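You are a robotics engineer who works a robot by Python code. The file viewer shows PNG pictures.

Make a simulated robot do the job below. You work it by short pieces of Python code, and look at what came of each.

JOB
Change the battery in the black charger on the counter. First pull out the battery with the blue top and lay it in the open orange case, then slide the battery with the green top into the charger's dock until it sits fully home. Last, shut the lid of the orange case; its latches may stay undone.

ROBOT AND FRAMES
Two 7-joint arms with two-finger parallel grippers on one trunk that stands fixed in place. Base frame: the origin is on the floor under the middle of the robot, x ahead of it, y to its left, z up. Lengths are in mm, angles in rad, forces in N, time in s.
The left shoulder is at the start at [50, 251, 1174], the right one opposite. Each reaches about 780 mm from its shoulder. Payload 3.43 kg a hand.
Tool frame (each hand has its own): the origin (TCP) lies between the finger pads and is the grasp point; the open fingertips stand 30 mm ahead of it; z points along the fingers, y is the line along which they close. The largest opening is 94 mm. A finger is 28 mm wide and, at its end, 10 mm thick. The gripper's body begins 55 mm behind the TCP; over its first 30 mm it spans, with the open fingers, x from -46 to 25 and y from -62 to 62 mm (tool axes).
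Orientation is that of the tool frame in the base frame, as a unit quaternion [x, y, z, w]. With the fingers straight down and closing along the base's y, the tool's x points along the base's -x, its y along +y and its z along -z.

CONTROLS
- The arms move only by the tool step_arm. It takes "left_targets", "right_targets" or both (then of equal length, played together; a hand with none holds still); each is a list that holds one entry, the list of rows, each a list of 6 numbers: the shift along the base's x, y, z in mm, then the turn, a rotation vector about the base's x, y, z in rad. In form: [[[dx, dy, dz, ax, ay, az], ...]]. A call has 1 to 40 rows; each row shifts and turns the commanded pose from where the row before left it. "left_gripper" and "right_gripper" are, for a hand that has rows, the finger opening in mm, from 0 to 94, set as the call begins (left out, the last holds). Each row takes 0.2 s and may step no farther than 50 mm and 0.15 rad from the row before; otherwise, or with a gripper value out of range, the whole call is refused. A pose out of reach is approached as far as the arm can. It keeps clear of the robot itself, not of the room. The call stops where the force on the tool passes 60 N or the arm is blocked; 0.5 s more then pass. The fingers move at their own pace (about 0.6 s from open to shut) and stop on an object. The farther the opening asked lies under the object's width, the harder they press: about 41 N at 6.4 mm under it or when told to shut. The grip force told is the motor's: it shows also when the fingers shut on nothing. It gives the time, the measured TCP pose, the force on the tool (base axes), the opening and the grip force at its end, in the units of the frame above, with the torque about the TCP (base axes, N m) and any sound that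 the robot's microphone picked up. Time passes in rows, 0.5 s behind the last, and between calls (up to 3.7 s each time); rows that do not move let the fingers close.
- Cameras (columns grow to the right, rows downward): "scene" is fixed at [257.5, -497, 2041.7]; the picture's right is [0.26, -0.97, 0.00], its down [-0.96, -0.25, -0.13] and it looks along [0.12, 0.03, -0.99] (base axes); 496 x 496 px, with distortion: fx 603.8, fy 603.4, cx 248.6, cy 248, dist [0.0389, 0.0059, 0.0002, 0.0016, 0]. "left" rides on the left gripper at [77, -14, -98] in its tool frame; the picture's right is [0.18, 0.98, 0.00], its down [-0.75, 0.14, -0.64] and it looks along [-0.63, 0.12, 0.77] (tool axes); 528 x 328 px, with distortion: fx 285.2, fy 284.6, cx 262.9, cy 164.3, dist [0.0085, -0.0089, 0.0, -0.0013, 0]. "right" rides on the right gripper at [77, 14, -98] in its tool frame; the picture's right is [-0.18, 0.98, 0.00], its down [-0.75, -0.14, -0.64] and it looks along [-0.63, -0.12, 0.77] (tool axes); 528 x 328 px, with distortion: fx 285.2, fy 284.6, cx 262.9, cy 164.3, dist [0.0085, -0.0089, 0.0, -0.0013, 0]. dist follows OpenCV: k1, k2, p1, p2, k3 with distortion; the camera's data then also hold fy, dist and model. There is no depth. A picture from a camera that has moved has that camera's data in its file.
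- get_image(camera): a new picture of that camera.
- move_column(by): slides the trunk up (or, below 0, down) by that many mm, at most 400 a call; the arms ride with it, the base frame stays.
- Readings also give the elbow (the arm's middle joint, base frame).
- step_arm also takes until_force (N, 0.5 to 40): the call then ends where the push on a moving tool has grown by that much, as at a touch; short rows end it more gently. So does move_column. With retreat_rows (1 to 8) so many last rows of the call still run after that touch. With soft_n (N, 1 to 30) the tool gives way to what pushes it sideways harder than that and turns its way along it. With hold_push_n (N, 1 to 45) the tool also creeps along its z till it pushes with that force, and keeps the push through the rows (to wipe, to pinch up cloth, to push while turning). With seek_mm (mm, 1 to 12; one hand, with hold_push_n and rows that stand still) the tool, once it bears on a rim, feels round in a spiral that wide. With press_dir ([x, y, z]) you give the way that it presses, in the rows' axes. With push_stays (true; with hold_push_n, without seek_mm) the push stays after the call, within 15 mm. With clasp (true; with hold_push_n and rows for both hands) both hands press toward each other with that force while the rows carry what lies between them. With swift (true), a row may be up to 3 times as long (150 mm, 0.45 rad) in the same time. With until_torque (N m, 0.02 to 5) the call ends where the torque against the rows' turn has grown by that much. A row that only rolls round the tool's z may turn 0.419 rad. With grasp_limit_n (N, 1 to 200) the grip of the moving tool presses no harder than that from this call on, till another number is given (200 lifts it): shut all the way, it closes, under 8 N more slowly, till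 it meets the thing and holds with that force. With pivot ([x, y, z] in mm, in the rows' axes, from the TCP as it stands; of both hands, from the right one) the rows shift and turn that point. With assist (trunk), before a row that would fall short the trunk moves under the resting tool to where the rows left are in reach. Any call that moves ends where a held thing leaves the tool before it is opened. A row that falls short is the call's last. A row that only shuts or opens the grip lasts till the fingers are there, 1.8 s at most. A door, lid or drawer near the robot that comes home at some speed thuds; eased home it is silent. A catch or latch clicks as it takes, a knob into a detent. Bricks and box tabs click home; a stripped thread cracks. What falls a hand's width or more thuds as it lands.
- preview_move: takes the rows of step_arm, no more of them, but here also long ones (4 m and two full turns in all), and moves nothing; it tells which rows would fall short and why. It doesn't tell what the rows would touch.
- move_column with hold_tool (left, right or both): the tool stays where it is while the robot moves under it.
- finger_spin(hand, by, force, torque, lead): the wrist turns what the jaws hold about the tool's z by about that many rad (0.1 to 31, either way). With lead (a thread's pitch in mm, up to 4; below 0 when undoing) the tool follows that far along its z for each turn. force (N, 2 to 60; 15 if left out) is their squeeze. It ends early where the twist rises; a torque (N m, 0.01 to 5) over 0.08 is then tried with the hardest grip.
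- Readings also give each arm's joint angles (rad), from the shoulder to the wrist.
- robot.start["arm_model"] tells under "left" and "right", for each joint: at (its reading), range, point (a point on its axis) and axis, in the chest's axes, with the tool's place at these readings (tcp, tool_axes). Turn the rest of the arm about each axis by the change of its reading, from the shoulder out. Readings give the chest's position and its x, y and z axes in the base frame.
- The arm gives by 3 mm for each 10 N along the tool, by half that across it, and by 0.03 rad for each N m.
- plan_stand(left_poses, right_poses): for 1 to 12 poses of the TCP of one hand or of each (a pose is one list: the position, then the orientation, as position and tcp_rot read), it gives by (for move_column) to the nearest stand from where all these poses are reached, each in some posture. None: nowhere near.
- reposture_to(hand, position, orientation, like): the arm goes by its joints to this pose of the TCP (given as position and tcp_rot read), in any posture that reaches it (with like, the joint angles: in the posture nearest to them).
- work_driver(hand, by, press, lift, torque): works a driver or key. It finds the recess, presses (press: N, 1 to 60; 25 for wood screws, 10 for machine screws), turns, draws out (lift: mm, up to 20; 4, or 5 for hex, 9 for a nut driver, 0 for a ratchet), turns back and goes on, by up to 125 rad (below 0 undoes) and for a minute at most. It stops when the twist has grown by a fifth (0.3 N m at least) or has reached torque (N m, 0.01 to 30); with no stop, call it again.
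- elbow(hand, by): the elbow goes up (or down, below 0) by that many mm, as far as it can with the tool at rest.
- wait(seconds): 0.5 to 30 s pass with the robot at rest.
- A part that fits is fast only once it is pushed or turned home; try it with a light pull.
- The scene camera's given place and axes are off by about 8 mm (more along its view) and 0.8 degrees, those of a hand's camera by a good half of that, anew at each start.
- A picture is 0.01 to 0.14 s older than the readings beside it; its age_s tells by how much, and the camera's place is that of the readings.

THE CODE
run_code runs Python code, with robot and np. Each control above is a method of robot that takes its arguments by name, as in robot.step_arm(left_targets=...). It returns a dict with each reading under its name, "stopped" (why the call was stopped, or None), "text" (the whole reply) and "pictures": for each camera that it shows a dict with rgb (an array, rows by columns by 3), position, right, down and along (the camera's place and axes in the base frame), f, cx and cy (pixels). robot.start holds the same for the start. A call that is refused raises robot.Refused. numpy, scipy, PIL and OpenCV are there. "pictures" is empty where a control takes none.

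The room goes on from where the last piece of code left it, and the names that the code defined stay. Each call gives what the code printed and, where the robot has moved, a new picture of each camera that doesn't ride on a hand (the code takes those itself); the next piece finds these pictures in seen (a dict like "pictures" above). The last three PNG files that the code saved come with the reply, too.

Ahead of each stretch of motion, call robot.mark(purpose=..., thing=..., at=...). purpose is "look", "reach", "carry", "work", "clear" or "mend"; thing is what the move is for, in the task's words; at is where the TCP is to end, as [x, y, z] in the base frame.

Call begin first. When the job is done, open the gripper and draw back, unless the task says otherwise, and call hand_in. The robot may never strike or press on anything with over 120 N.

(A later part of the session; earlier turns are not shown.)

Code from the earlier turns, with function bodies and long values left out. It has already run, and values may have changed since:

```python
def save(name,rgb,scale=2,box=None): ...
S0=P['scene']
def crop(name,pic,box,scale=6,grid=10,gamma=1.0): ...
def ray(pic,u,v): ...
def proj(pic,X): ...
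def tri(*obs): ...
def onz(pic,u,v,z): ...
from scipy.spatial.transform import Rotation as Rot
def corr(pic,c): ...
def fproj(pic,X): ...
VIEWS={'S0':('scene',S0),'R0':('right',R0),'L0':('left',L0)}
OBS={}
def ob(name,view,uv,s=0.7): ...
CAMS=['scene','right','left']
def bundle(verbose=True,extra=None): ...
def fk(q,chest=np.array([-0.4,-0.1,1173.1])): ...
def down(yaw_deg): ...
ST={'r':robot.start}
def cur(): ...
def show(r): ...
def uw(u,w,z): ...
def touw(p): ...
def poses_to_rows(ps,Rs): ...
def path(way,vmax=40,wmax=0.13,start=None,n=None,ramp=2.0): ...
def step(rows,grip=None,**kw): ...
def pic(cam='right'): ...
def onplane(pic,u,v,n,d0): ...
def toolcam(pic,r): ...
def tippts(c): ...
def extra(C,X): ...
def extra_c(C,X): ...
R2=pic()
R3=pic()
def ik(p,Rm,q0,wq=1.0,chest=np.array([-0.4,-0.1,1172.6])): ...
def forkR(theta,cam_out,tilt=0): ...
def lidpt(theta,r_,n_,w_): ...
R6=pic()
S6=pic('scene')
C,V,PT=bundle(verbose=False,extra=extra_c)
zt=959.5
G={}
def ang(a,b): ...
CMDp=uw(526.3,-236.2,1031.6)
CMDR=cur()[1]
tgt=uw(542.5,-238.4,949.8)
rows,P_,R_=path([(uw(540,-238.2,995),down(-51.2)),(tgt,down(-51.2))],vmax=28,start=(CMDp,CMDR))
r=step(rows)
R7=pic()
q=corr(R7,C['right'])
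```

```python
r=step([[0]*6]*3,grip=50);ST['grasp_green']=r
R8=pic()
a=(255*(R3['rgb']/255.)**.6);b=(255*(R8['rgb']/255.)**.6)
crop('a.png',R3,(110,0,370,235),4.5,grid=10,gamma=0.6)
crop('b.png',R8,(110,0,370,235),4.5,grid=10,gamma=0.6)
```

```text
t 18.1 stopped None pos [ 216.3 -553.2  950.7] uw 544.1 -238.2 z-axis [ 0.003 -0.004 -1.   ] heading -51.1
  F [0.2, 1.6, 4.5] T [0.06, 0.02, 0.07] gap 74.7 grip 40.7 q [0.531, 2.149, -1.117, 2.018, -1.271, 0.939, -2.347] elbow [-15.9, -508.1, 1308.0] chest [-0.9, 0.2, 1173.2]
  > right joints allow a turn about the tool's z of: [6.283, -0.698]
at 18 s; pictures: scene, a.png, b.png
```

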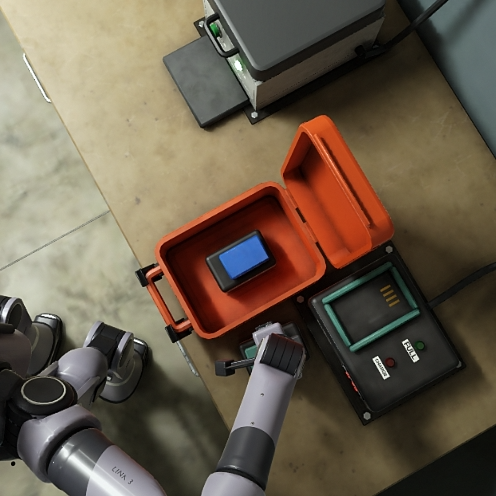

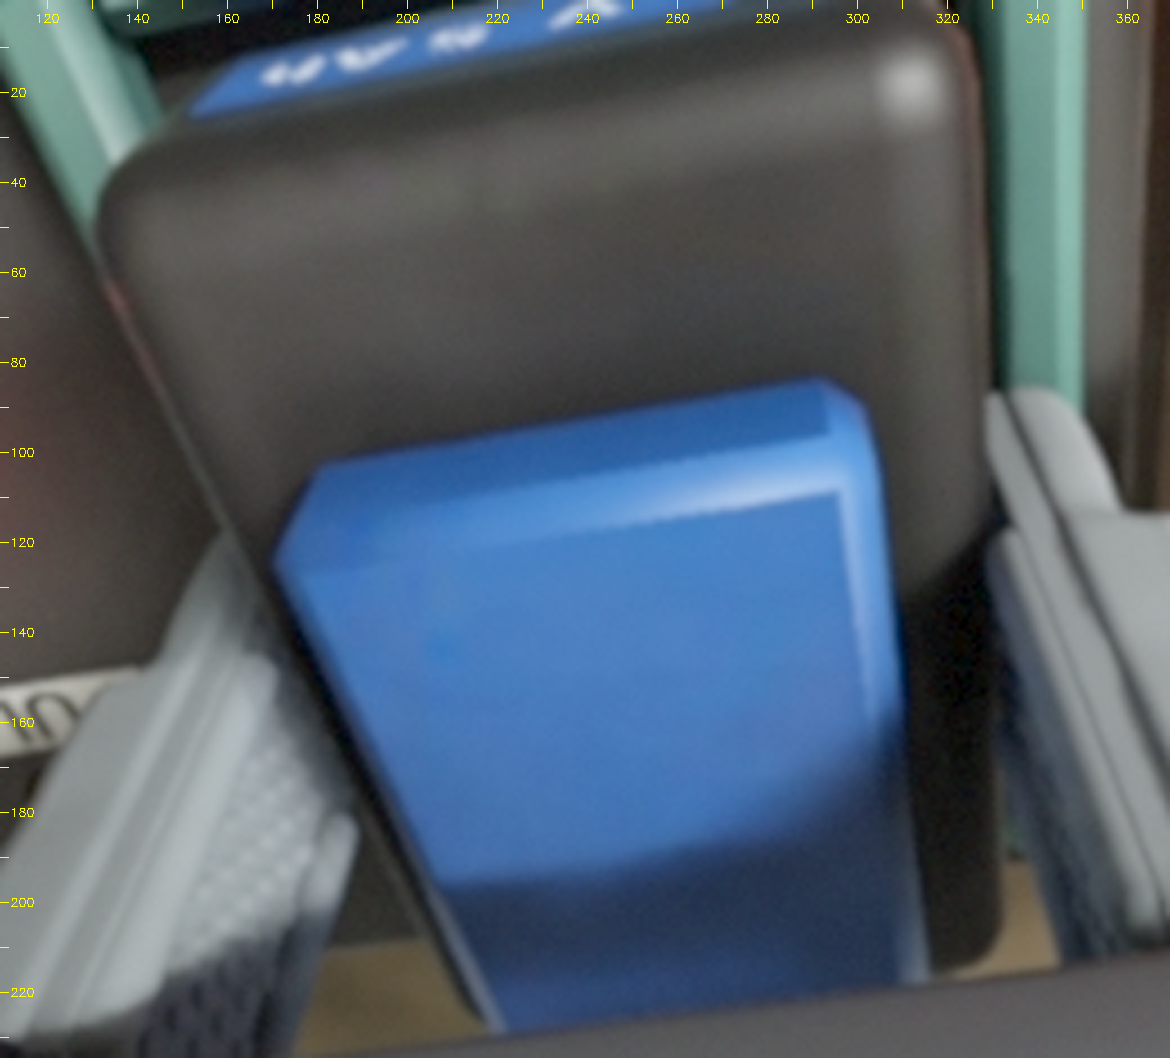

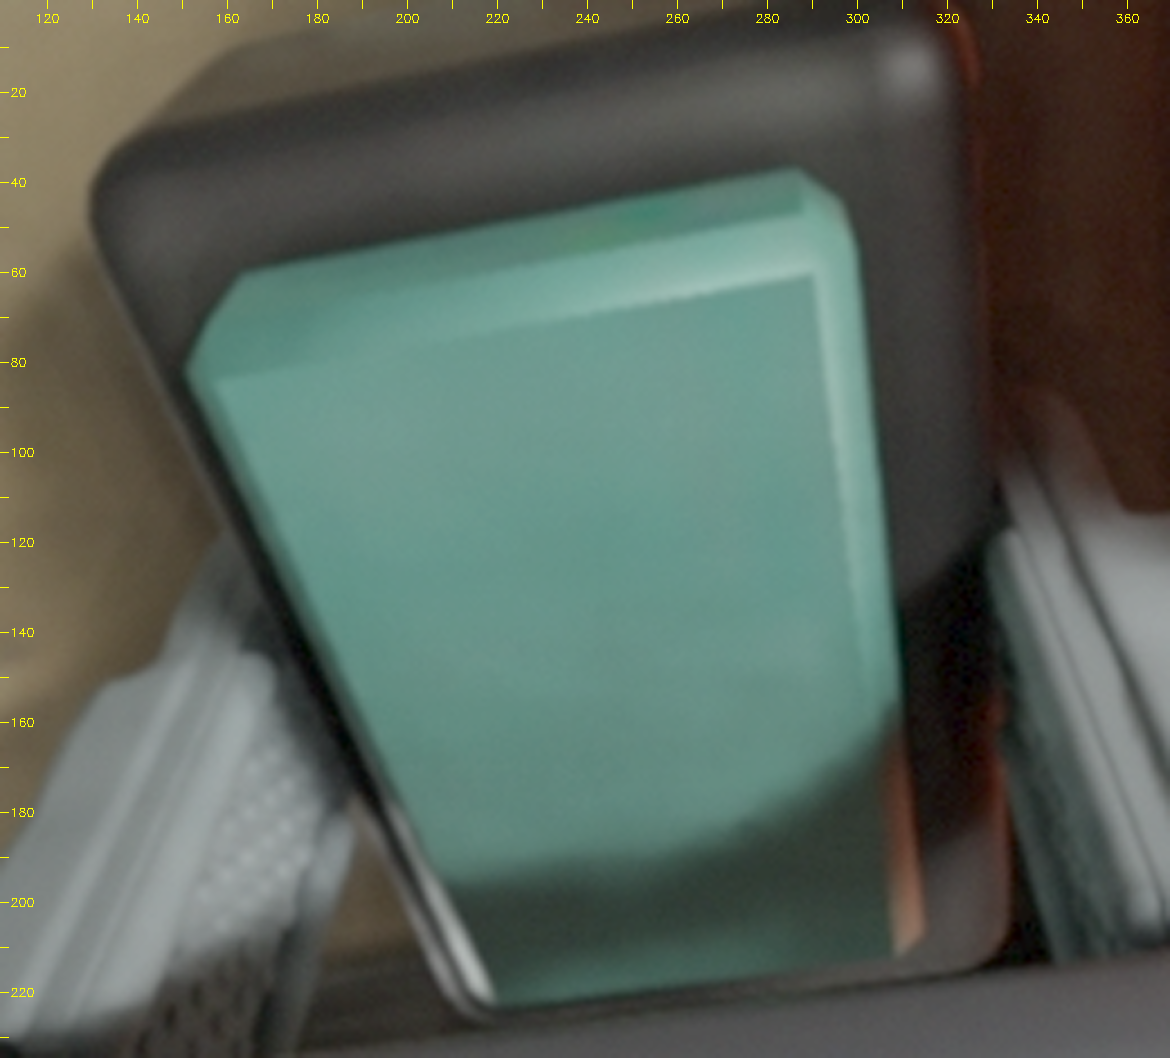

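```python
qb=corr(R3,C['right']);qg=corr(R8,C['right']);gb=ST['grasp_blue'];gg=ST['grasp_green']
def intool(X,r): return Rot.from_quat(r['right_tcp_rot']).inv().apply(X-np.array(r['right_position']))
for zg,zb in ((959.5,1024.3),(958.7,1024.3)):
    g={k:intool(onz(qg,*px,zg),gg) for k,px in dict(nL=(290.5,60.5),nR=(157,84.3),fL=(307.8,212),fR=(219.5,223)).items()}
    b={k:intool(onz(qb,*px,zb),gb) for k,px in dict(nL=(296,108.5),nR=(176,127.5)).items()}
    print({k:v.round(1) for k,v in g.items()},{k:v.round(1) for k,v in b.items()})
    print([touw(onz(qb,*px,zb)).round(1) for px in ((296,108.5),(176,127.5))])
# dock from the scene picture
s=corr(S6,C['scene'])
print([touw(onz(s,*px,971)).round(1) for px in ((323.5,300.3),(389.5,263.3),(417.5,312),(351.5,349))])
```

```text
{'nL': array([45.5, 22.3, -9. ]), 'nR': array([ 45.7, -23. ,  -9. ]), 'fL': array([-29.9,  21.6,  -8.7]), 'fR': array([-30.2, -23.2,  -8.7])} {'nL': array([26.9, 21.7, -9.9]), 'nR': array([ 27.3, -23.5,  -9.8])}
[array([ 701.5, -228.2, 1024.3]), array([ 701.3, -273.4, 1024.3])]
{'nL': array([45.2, 22.4, -8.2]), 'nR': array([ 45.4, -23.4,  -8.2]), 'fL': array([-30.9,  21.6,  -7.9]), 'fR': array([-31.1, -23.6,  -7.9])} {'nL': array([26.9, 21.7, -9.9]), 'nR': array([ 27.3, -23.5,  -9.8])}
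[array([ 701.5, -228.2, 1024.3]), array([ 701.3, -273.4, 1024.3])]
[array([ 662.6, -202.7,  971. ]), array([ 796.6, -202.6,  971. ]), array([ 795.4, -299.5,  971. ]), array([ 662.9, -299.1,  971. ])]
at 18 s; pictures: none, as the robot has not moved
```

```python
robot.mark(purpose='carry',thing='battery with the green top',at=uw(731.3,-250.6,1016).round().tolist())
CMDp=tgt.copy();CMDR=down(-51.2)
HD=-224.8
tgt=uw(731.3,-250.6,1040)
way=[(uw(543,-239,1015),down(-52)),(uw(552,-244,1052),down(-85)),(uw(582,-250,1064),down(-140)),(uw(645,-251,1064),down(-195)),(uw(718,-250.6,1056),down(-222)),(tgt,down(HD))]
rows,P_,R_=path(way,vmax=32,wmax=0.145,start=(CMDp,CMDR))
rr=np.array(rows);print(len(rows),np.linalg.norm(rr[:,:3],axis=1).round(),np.linalg.norm(rr[:,3:],axis=1).round(3))
pv=robot.preview_move(right_targets=[rows]);print(pv['text'])
if pv['text'].startswith('every row'):
    r=step(rows)
    R9=pic();ST['r9']=r;S9=pic('scene')
    crop('a.png',R9,(0,0,528,328),2.4,grid=20,gamma=0.7)
    crop('b.png',S9,(290,220,480,410),6,gamma=0.6)
```

```text
25 [11. 27. 29. 13. 11.  8.  5.  5.  5.  5.  5.  5.  6.  6.  7.  8.  9. 10.
 11. 13. 17. 23. 25. 21. 11.] [0.002 0.005 0.028 0.143 0.143 0.143 0.143 0.143 0.143 0.143 0.143 0.143
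 0.143 0.143 0.143 0.143 0.143 0.143 0.143 0.143 0.143 0.143 0.143 0.103
 0.023]
every row is in reach
t 23.9 stopped None pos [ 340.5 -697.2 1039.5] uw 733.8 -252.2 z-axis [-0.001 -0.002 -1.   ] heading 135.7
  F [0.1, -0.7, -6.9] T [-0.01, 0.05, -0.01] gap 74.2 grip 40.9 q [-0.522, 2.215, -0.466, 0.99, -0.436, 1.216, -0.01] elbow [150.2, -492.7, 1312.3] chest [0.4, -1.0, 1172.8]
  > right joints allow a turn about the tool's z of: [3.491, -3.142]
at 24 s; pictures: scene, a.png, b.png
```

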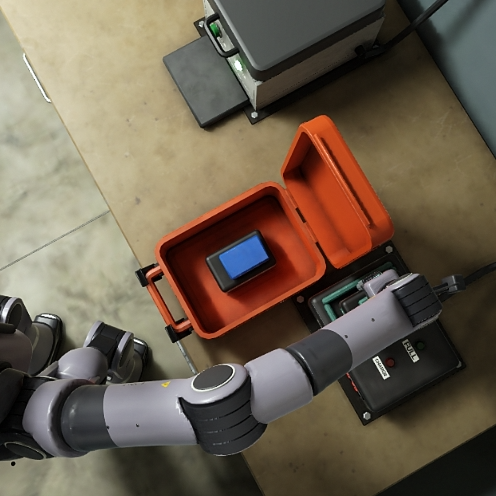

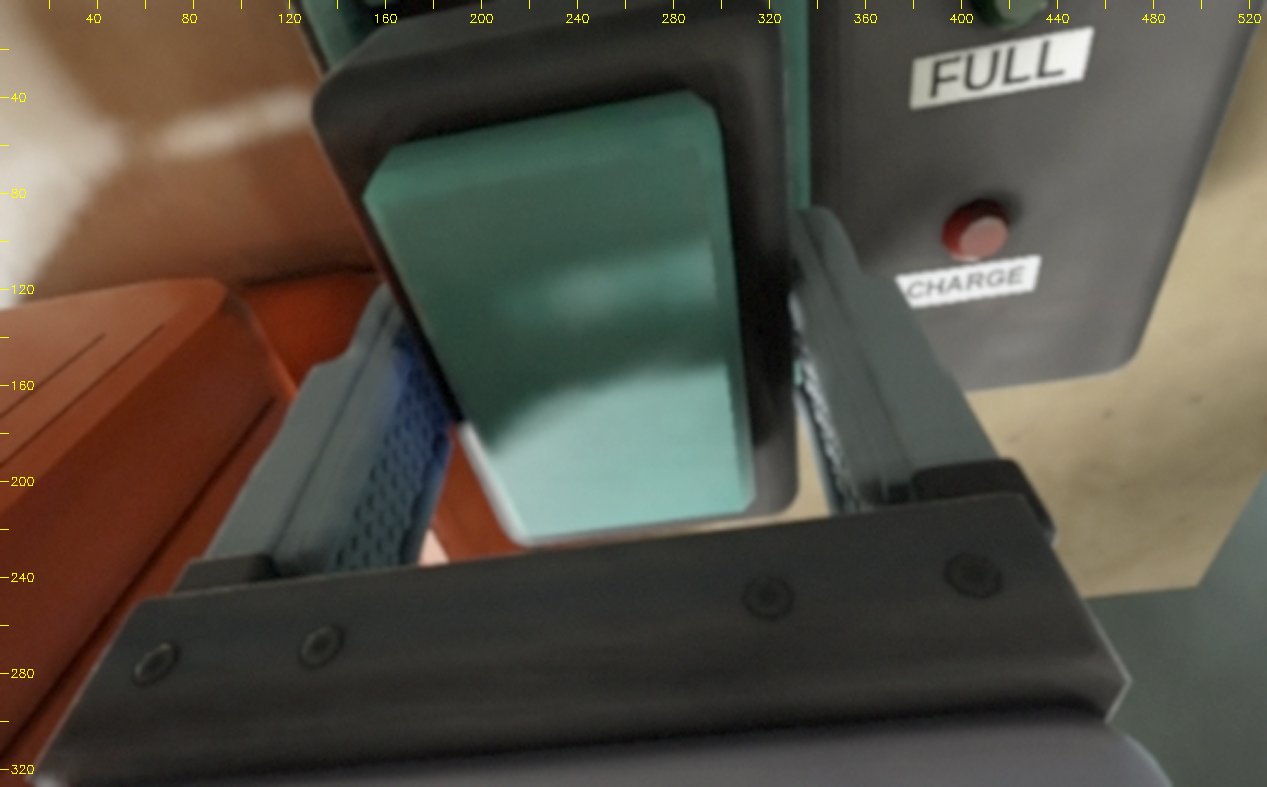

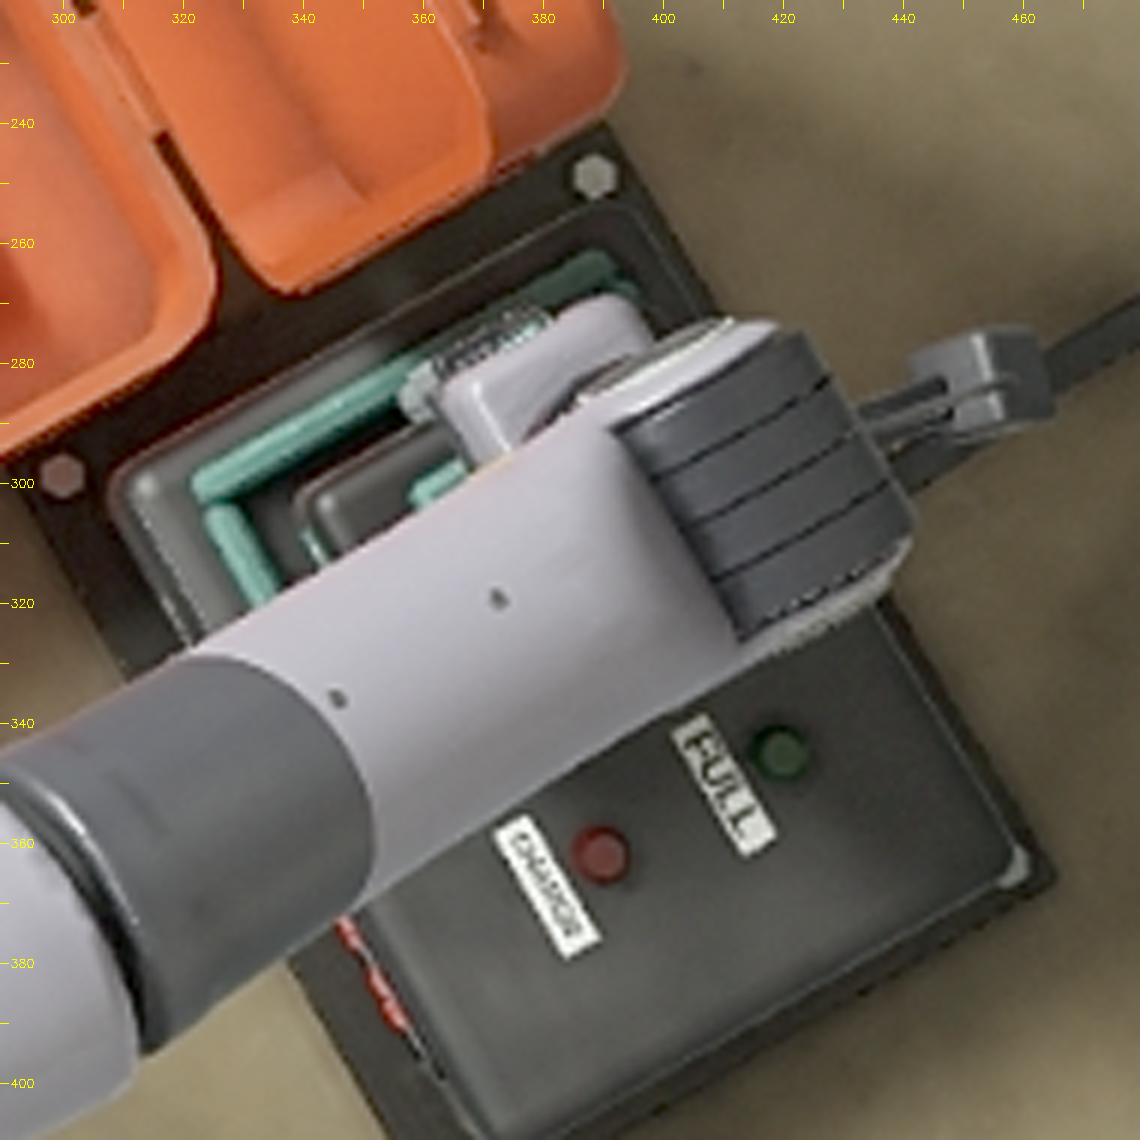

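```python
crop('a.png',R9,(320,0,470,140),8,grid=10,gamma=0.8)
crop('b.png',R9,(0,0,230,328),3.6,grid=10,gamma=0.7)
```

```text
at 24 s; pictures: a.png, b.png
```

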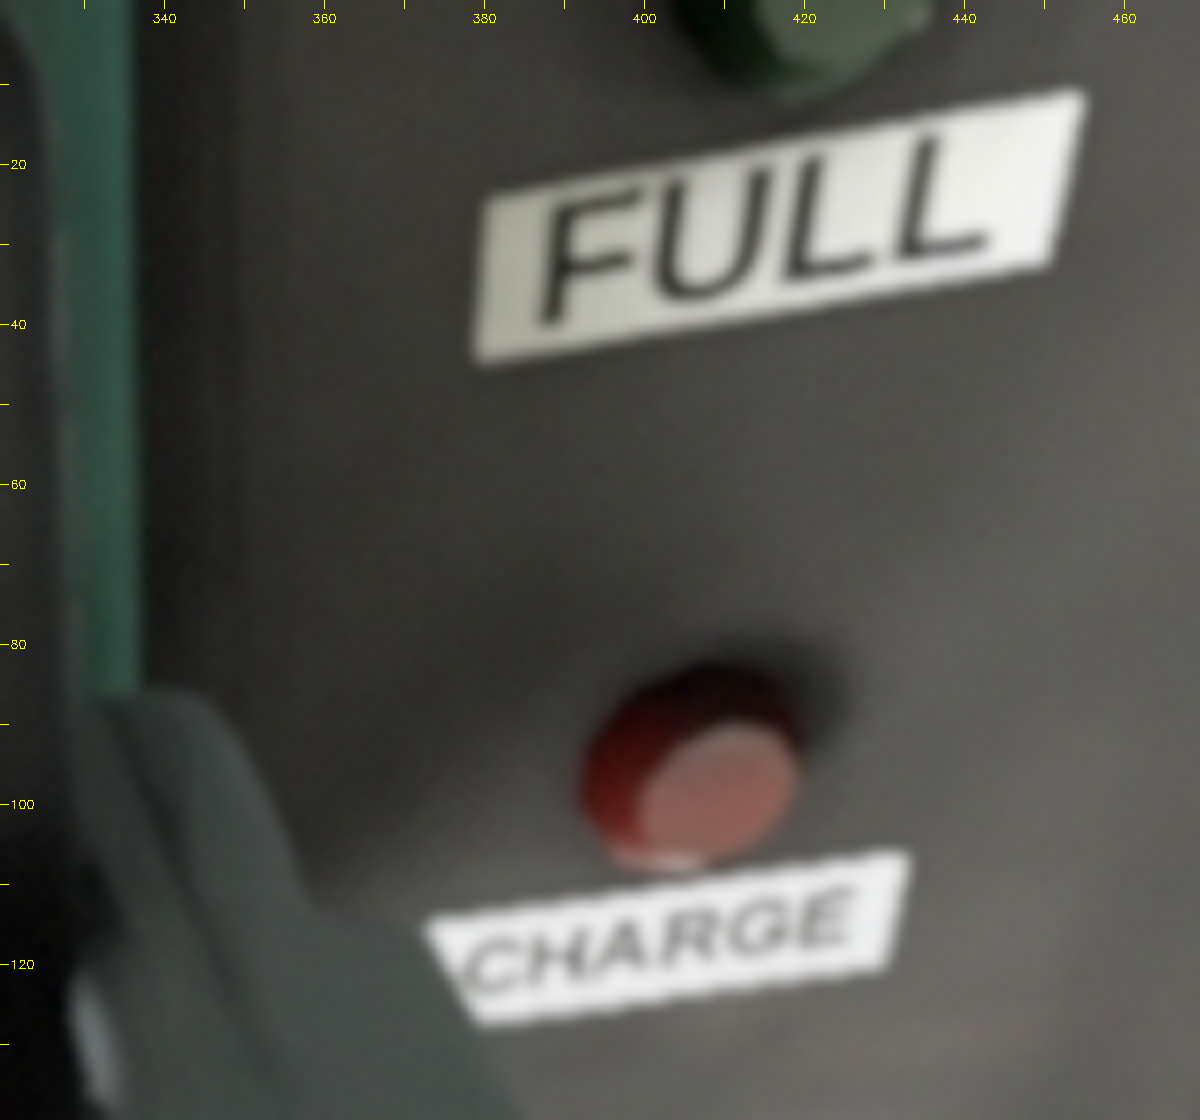

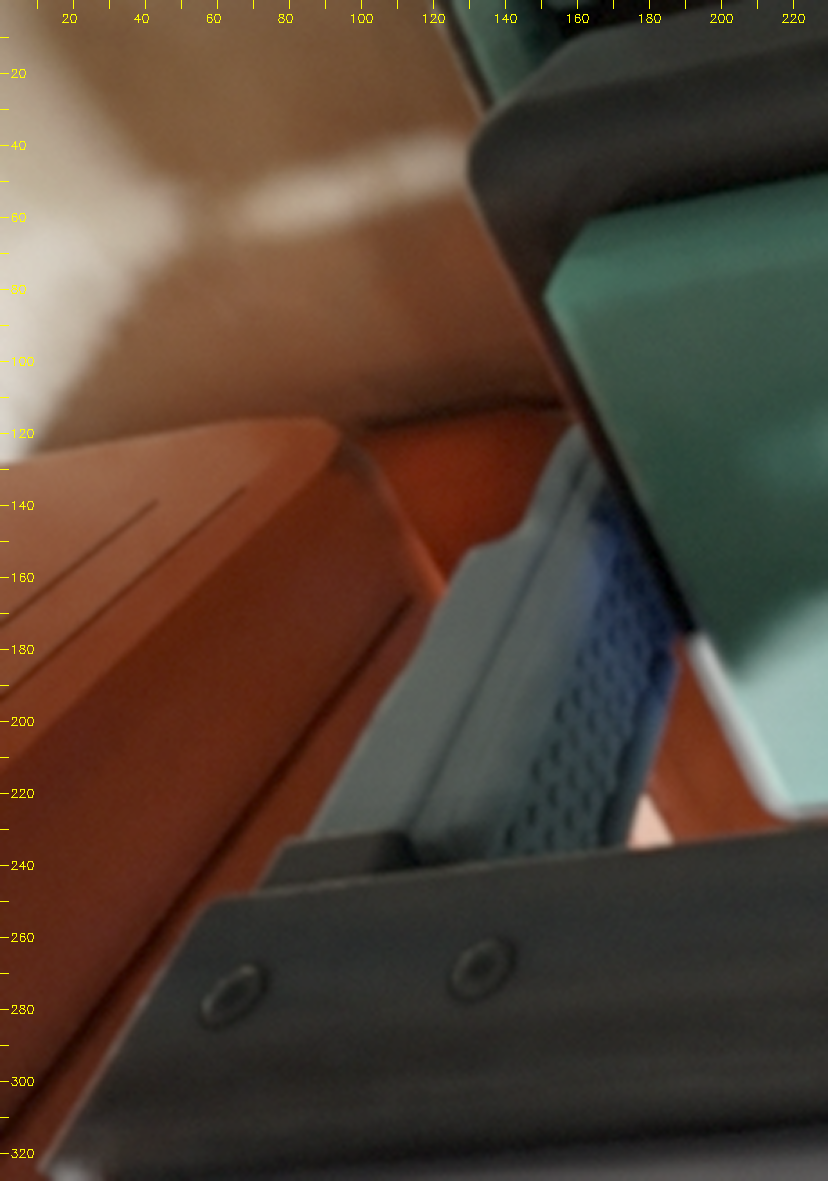

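```python
VIEWS['R9']=('right',R9)
L9=[('FfL',(380,24.2)),('FfR',(455.5,10.2)),('FnR',(451,32.8)),('FnL',(378.5,45.3)),('CfR',(433.7,105.5)),('CnR',(430.6,120.5))]
q=corr(R9,C['right'])
for n,p in L9:
    print(n,(touw(onz(q,*p,PT[n][2]))-touw(PT[n])).round(1));ob(n,'R9',p,.5)
C,V,PT=bundle(verbose=False,extra=extra_c)
for c in CAMS: print(c,C[c][:3].round(1),np.degrees(C[c][3:]).round(2))
for k in ['flat nL','tower base nL','tower base nR','lab topR','CnL','CnR','FfL','FfR','h1','h2','spot','rim far-right','rim near-right','rim near-left']: print(k,touw(PT[k]).round(1))
qb=corr(R3,C['right'])
zb=PT['flat nL'][2]
print('blue',[touw(onz(qb,*px,zb)).round(1) for px in ((296,108.5),(176,127.5))])
zg=ST['r9']['right_position'][2]+zb-1014.5-1.2
print('green',[touw(onz(V['R9'],*px,zg)).round(1) for px in ((307.8,212),(219.5,223),(290.5,60.5),(157,84.3))])
s=corr(S6,C['scene'])
print([touw(onz(s,*px,971)).round(1) for px in ((323.5,300.3),(389.5,263.3),(417.5,312),(351.5,349),(336.5,324),(404.5,287))])
```

```text
FfL [2.8 0.2 0. ]
FfR [2.8 1.2 0. ]
FnR [3.2 0.7 0. ]
FnL [ 3.2 -0.3  0. ]
CfR [3.1 1.2 0. ]
CnR [2.9 0.7 0. ]
scene [0.7 0.5 5.9] [-0.66 -0.26 -1.07]
right [ 3.8 -2.2 -2.5] [-0.09  0.12  0.1 ]
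left [ 1.9 -0.7  2.6] [ 0.12  0.28 -0.01]
flat nL [ 702.8 -229.1 1022.6]
tower base nL [ 697.4 -229.  1013.3]
tower base nR [ 697.3 -272.2 1013.3]
lab topR [ 673.  -278.9  995.1]
CnL [ 686.5 -330.2  963.1]
CnR [ 686.8 -371.5  963. ]
FfL [ 758.7 -330.3  963. ]
FfR [ 758.7 -371.5  963. ]
h1 [ 702.  -106.4  981.5]
h2 [701.7 -66.2 981.4]
spot [456.5 135.8 895.9]
rim far-right [ 688.9 -157.1  972.5]
rim near-right [ 453.7 -155.8  972.7]
rim near-left [452.9  21.7 972.6]
blue [array([ 702.6, -228.3, 1022.6]), array([ 702.4, -273.9, 1022.6])]
green [array([ 702.1, -274.6, 1046.4]), array([ 701.6, -229.5, 1046.4]), array([ 778.2, -274.6, 1046.4]), array([ 778. , -228.7, 1046.4])]
[array([ 663.5, -202.7,  971. ]), array([ 797.6, -202.6,  971. ]), array([ 796.3, -299.6,  971. ]), array([ 663.7, -299.1,  971. ]), array([ 662.6, -249.4,  971. ]), array([ 799.1, -251.2,  971. ])]
at 24 s; pictures: none, as the robot has not moved
```

```python
robot.mark(purpose='work',thing='battery with the green top',at=uw(733,-251,1015).round().tolist())
d=uw(0.8,0,-5)
r=step([[*map(float,d),0,0,0]]*2+[[0,0,-4,0,0,0]]*6,until_force=12)
R10=pic();ST['r10']=r;S10=pic('scene')
crop('a.png',R10,(0,0,528,328),2.4,grid=20,gamma=0.7)
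crop('b.png',S10,(290,220,480,410),6,gamma=0.6)
```

```text
t 25.6 stopped stopped in row 6 (right hand): the force on the tool changed by as much as was asked; the commanded pose now lies on the row's line, as far along as the tool got pos [ 342.4 -698.5 1025.9] uw 736.0 -251.8 z-axis [ 0.013 -0.012 -1.   ] heading 135.6
  F [0.6, -0.2, -1.9] T [-0.18, -0.13, 0.01] gap 74.2 grip 41.0 q [-0.539, 2.199, -0.456, 1.009, -0.445, 1.166, -0.002] elbow [153.0, -497.7, 1307.4] chest [0.2, -0.5, 1172.7]
  > right joints allow a turn about the tool's z of: [3.491, -3.142]
  > stopped in row 6 (right hand): the force on the tool changed by as much as was asked; the commanded pose now lies on the row's line, as far along as the tool got
at 26 s; pictures: scene, a.png, b.png
```

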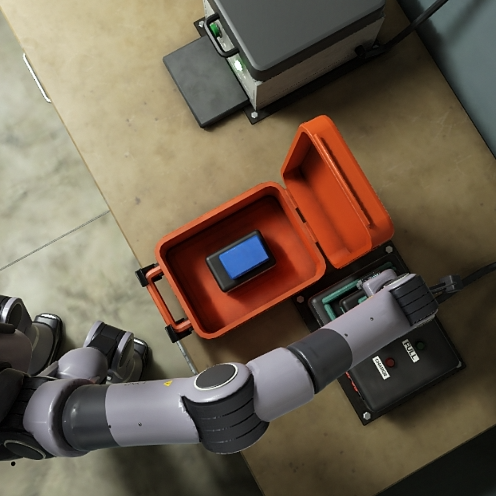

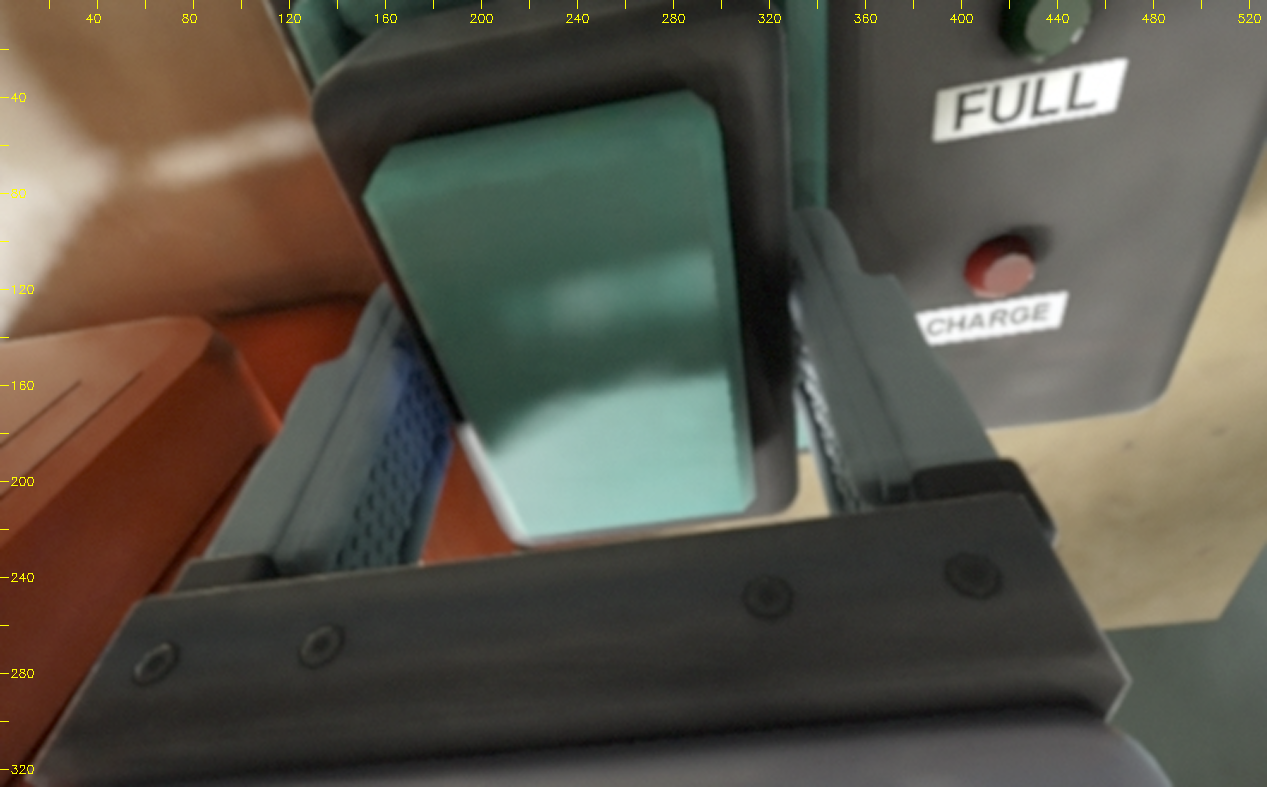

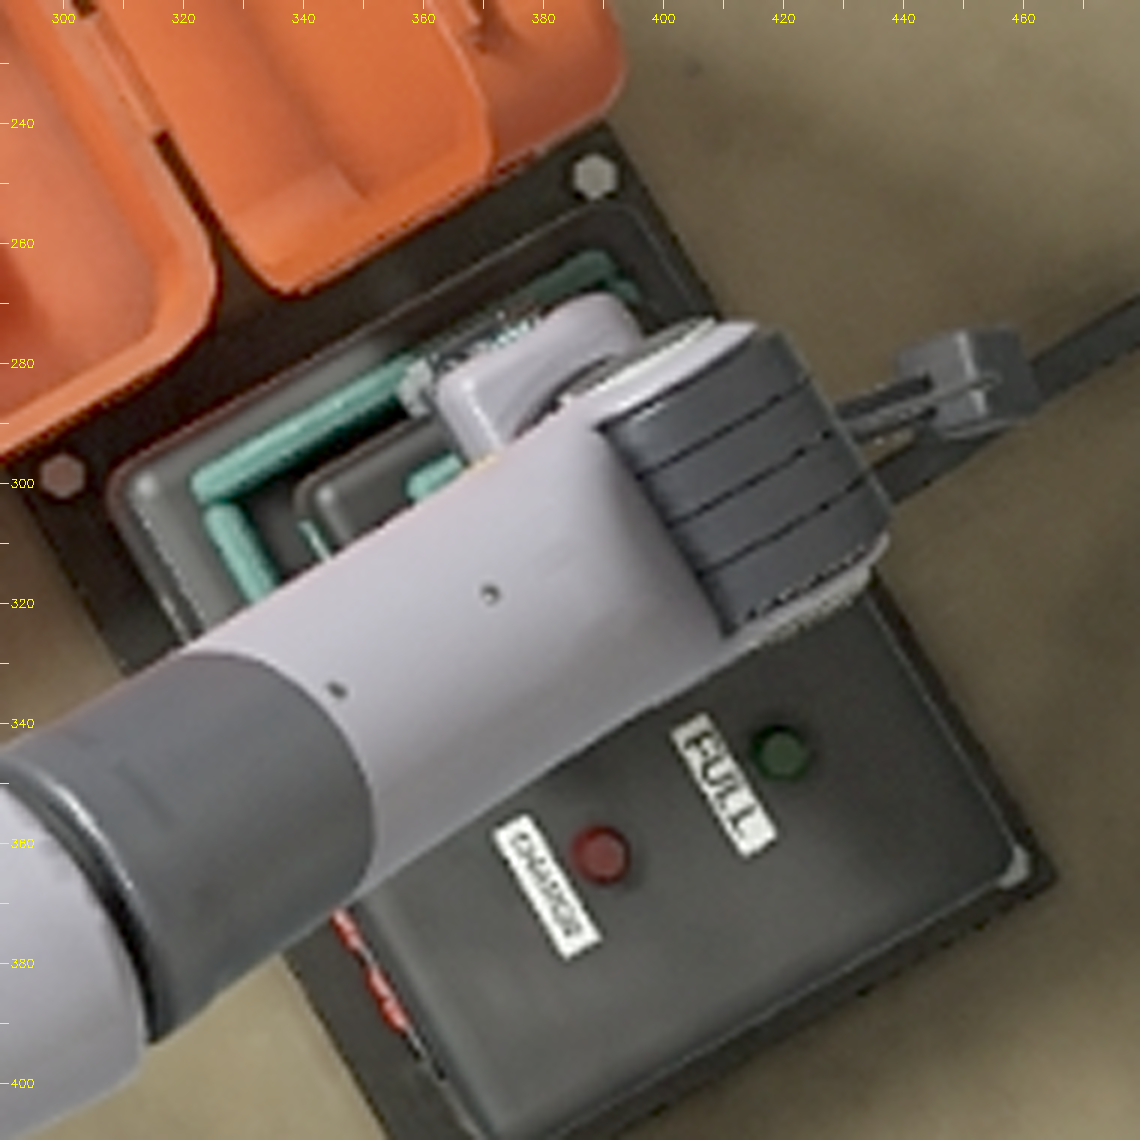

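```python
s=corr(S10,C['scene'])
zb=1010
print('blue corner',touw(onz(s,338.8,303.3,zb)).round(1),'green corner',touw(onz(s,343.8,302.2,zb+10)).round(1))
print('blue tower',touw(onz(s,351.8,301.7,1020)).round(1),'green tower',touw(onz(s,357.3,300.5,1030)).round(1))
q=corr(R10,C['right'])
zg=1025.9+7
print('green',[touw(onz(q,*px,zg+dz)).round(1) for px,dz in (((307.8,212),-.5),((219.5,223),-.5),((290.5,60.5),.8),((157,84.3),.8))])
for n,p in [('FfL',(390.3,37.5)),('FfR',(469.5,23.5)),('FnR',(464.8,46)),('FnL',(388,58.8)),('CfR',(444.8,120.7)),('CnR',(441.3,136))]: print(n,(touw(onz(q,*p,PT[n][2]))-touw(PT[n])).round(1))
crop('a.png',S0,(315,275,385,335),14,gamma=0.55);crop('b.png',S10,(315,275,385,335),14,gamma=0.55)
```

```text
blue corner [ 678.8 -218.3 1010. ] green corner [ 685.6 -220.3 1020. ]
blue tower [ 697.6 -226.1 1020. ] green tower [ 705.  -228.2 1030. ]
green [array([ 704.2, -271.9, 1032.4]), array([ 703.8, -227.1, 1032.4]), array([ 779.9, -272. , 1033.7]), array([ 779.8, -226.5, 1033.7])]
FfL [-1.2  1.2  0. ]
FfR [-1.3  1.8  0. ]
FnR [-0.9  1.5  0. ]
FnL [-0.9  1.3  0. ]
CfR [-1.1  1.9  0. ]
CnR [-1.4  1.4  0. ]
at 26 s; pictures: a.png, b.png
```

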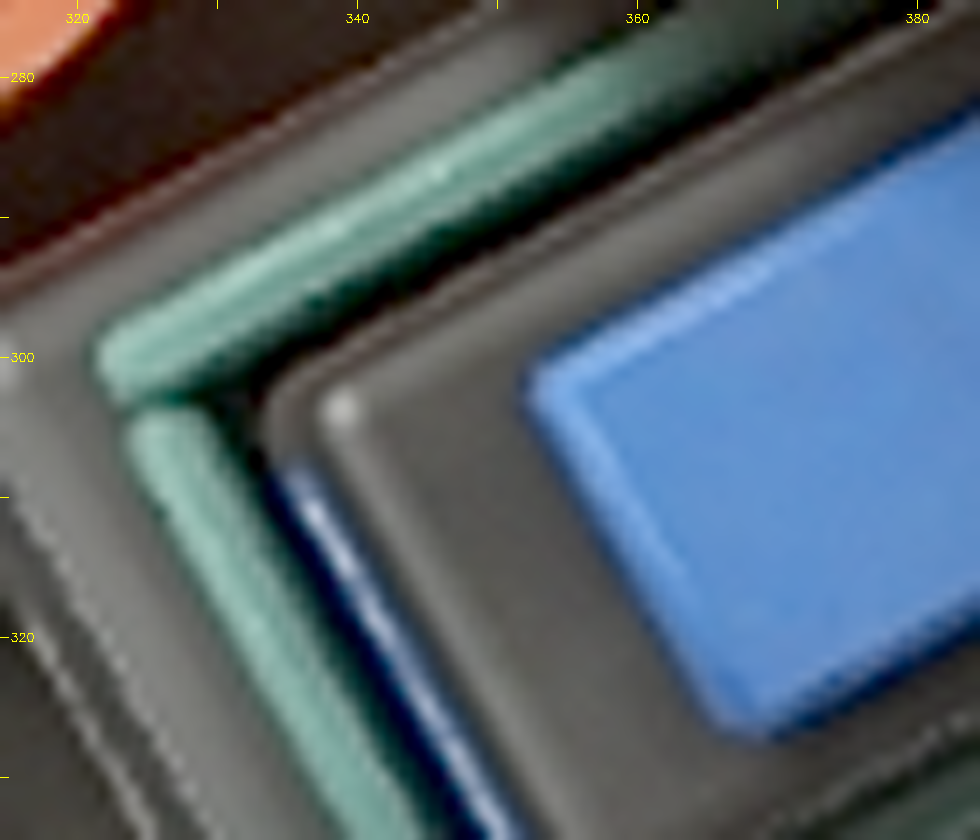

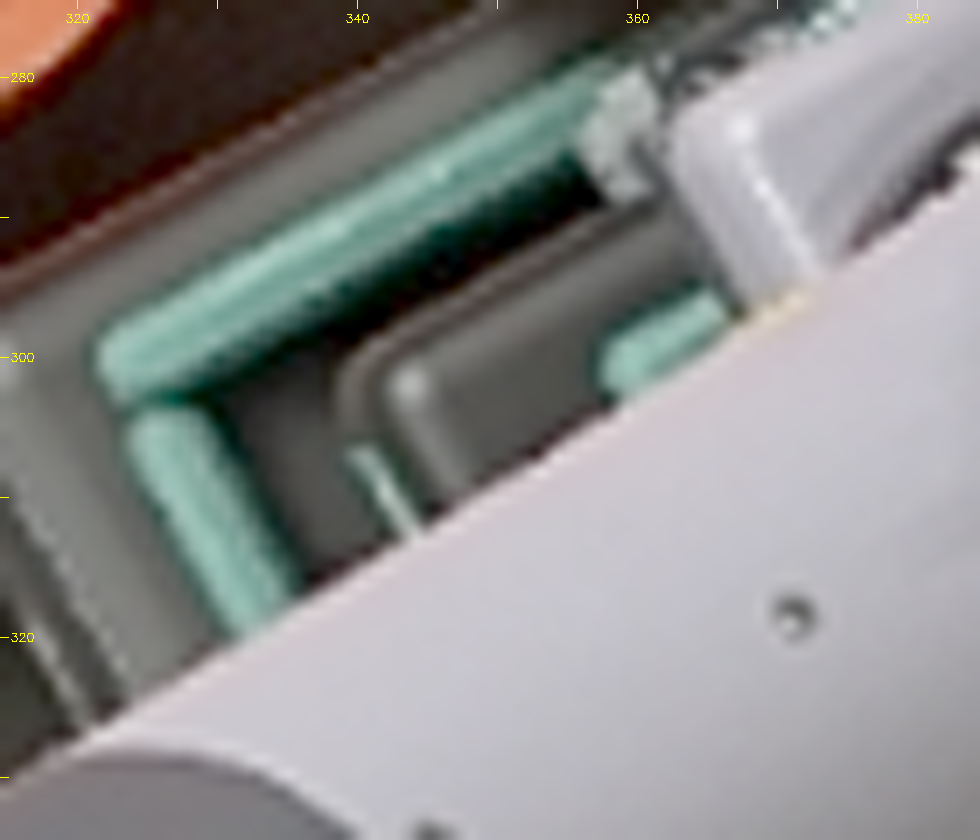

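```python
robot.mark(purpose='mend',thing='battery with the green top',at=uw(730,-250,1015).round().tolist())
rows=[[*map(float,uw(-2.0,0.6,2)),0,0,0],[*map(float,uw(-3.5,0.9,0)),0,0,0],[0,0,-2,0,0,0]]+[[0,0,-4,0,0,0]]*5
r=step(rows,until_force=14)
R11=pic();ST['r11']=r;S11=pic('scene')
crop('a.png',R11,(0,0,528,328),2.4,grid=20,gamma=0.7)
crop('b.png',S11,(315,275,385,335),14,gamma=0.55)
```

```text
t 28.0 stopped stopped in row 8 (right hand): the force on the tool changed by as much as was asked; the commanded pose now lies on the row's line, as far along as the tool got pos [ 340.7 -691.6 1014.3] uw 729.9 -248.1 z-axis [ 0. -0. -1.] heading 135.6
  F [0.4, -1.5, -2.1] T [0.14, 0.12, 0.04] gap 74.2 grip 41.0 q [-0.548, 2.194, -0.45, 1.033, -0.452, 1.152, 0.009] elbow [152.6, -498.2, 1305.9] chest [-0.0, -1.2, 1173.4]
  > right joints allow a turn about the tool's z of: [3.491, -3.142]
  > stopped in row 8 (right hand): the force on the tool changed by as much as was asked; the commanded pose now lies on the row's line, as far along as the tool got
at 28 s; pictures: scene, a.png, b.png
```

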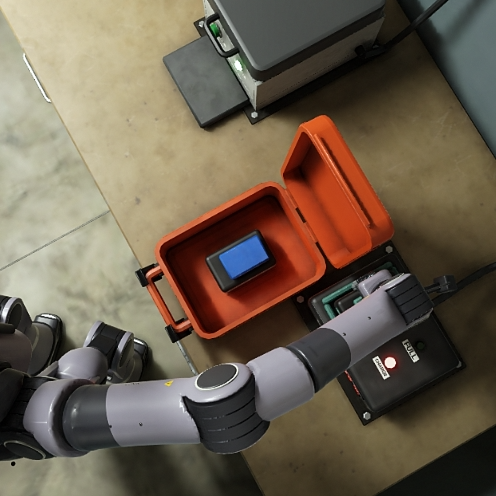

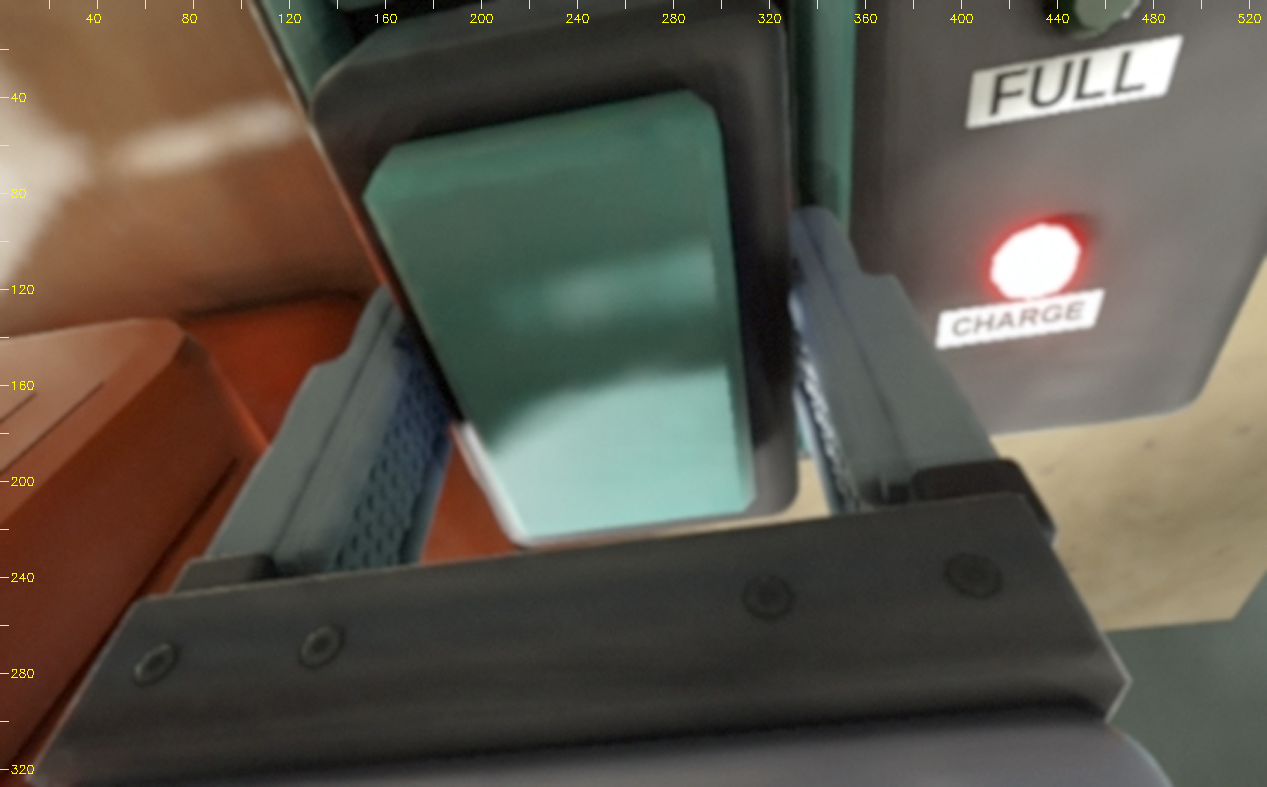

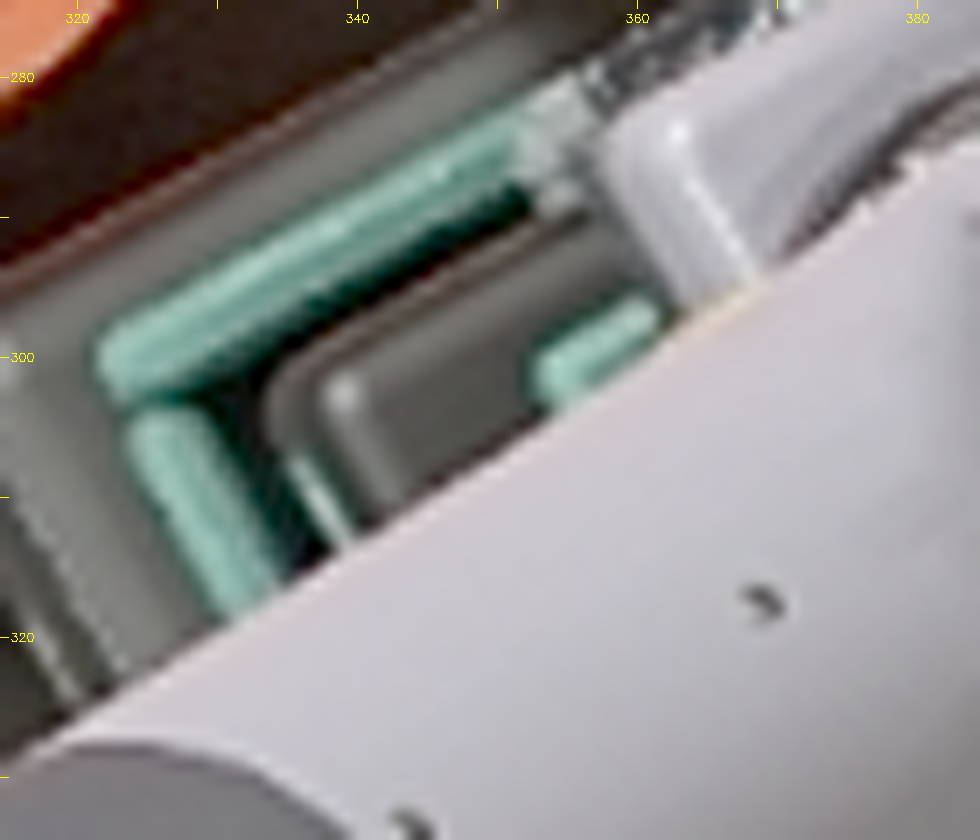

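```python
crop('a.png',R2,(420,0,528,328),3.7,grid=10,gamma=0.6)
crop('b.png',R11,(0,100,140,328),5,grid=10,gamma=0.6)
crop('c.png',S6,(270,105,405,280),6.5,grid=10,gamma=0.9)
```

```text
at 28 s; pictures: a.png, b.png, c.png
```

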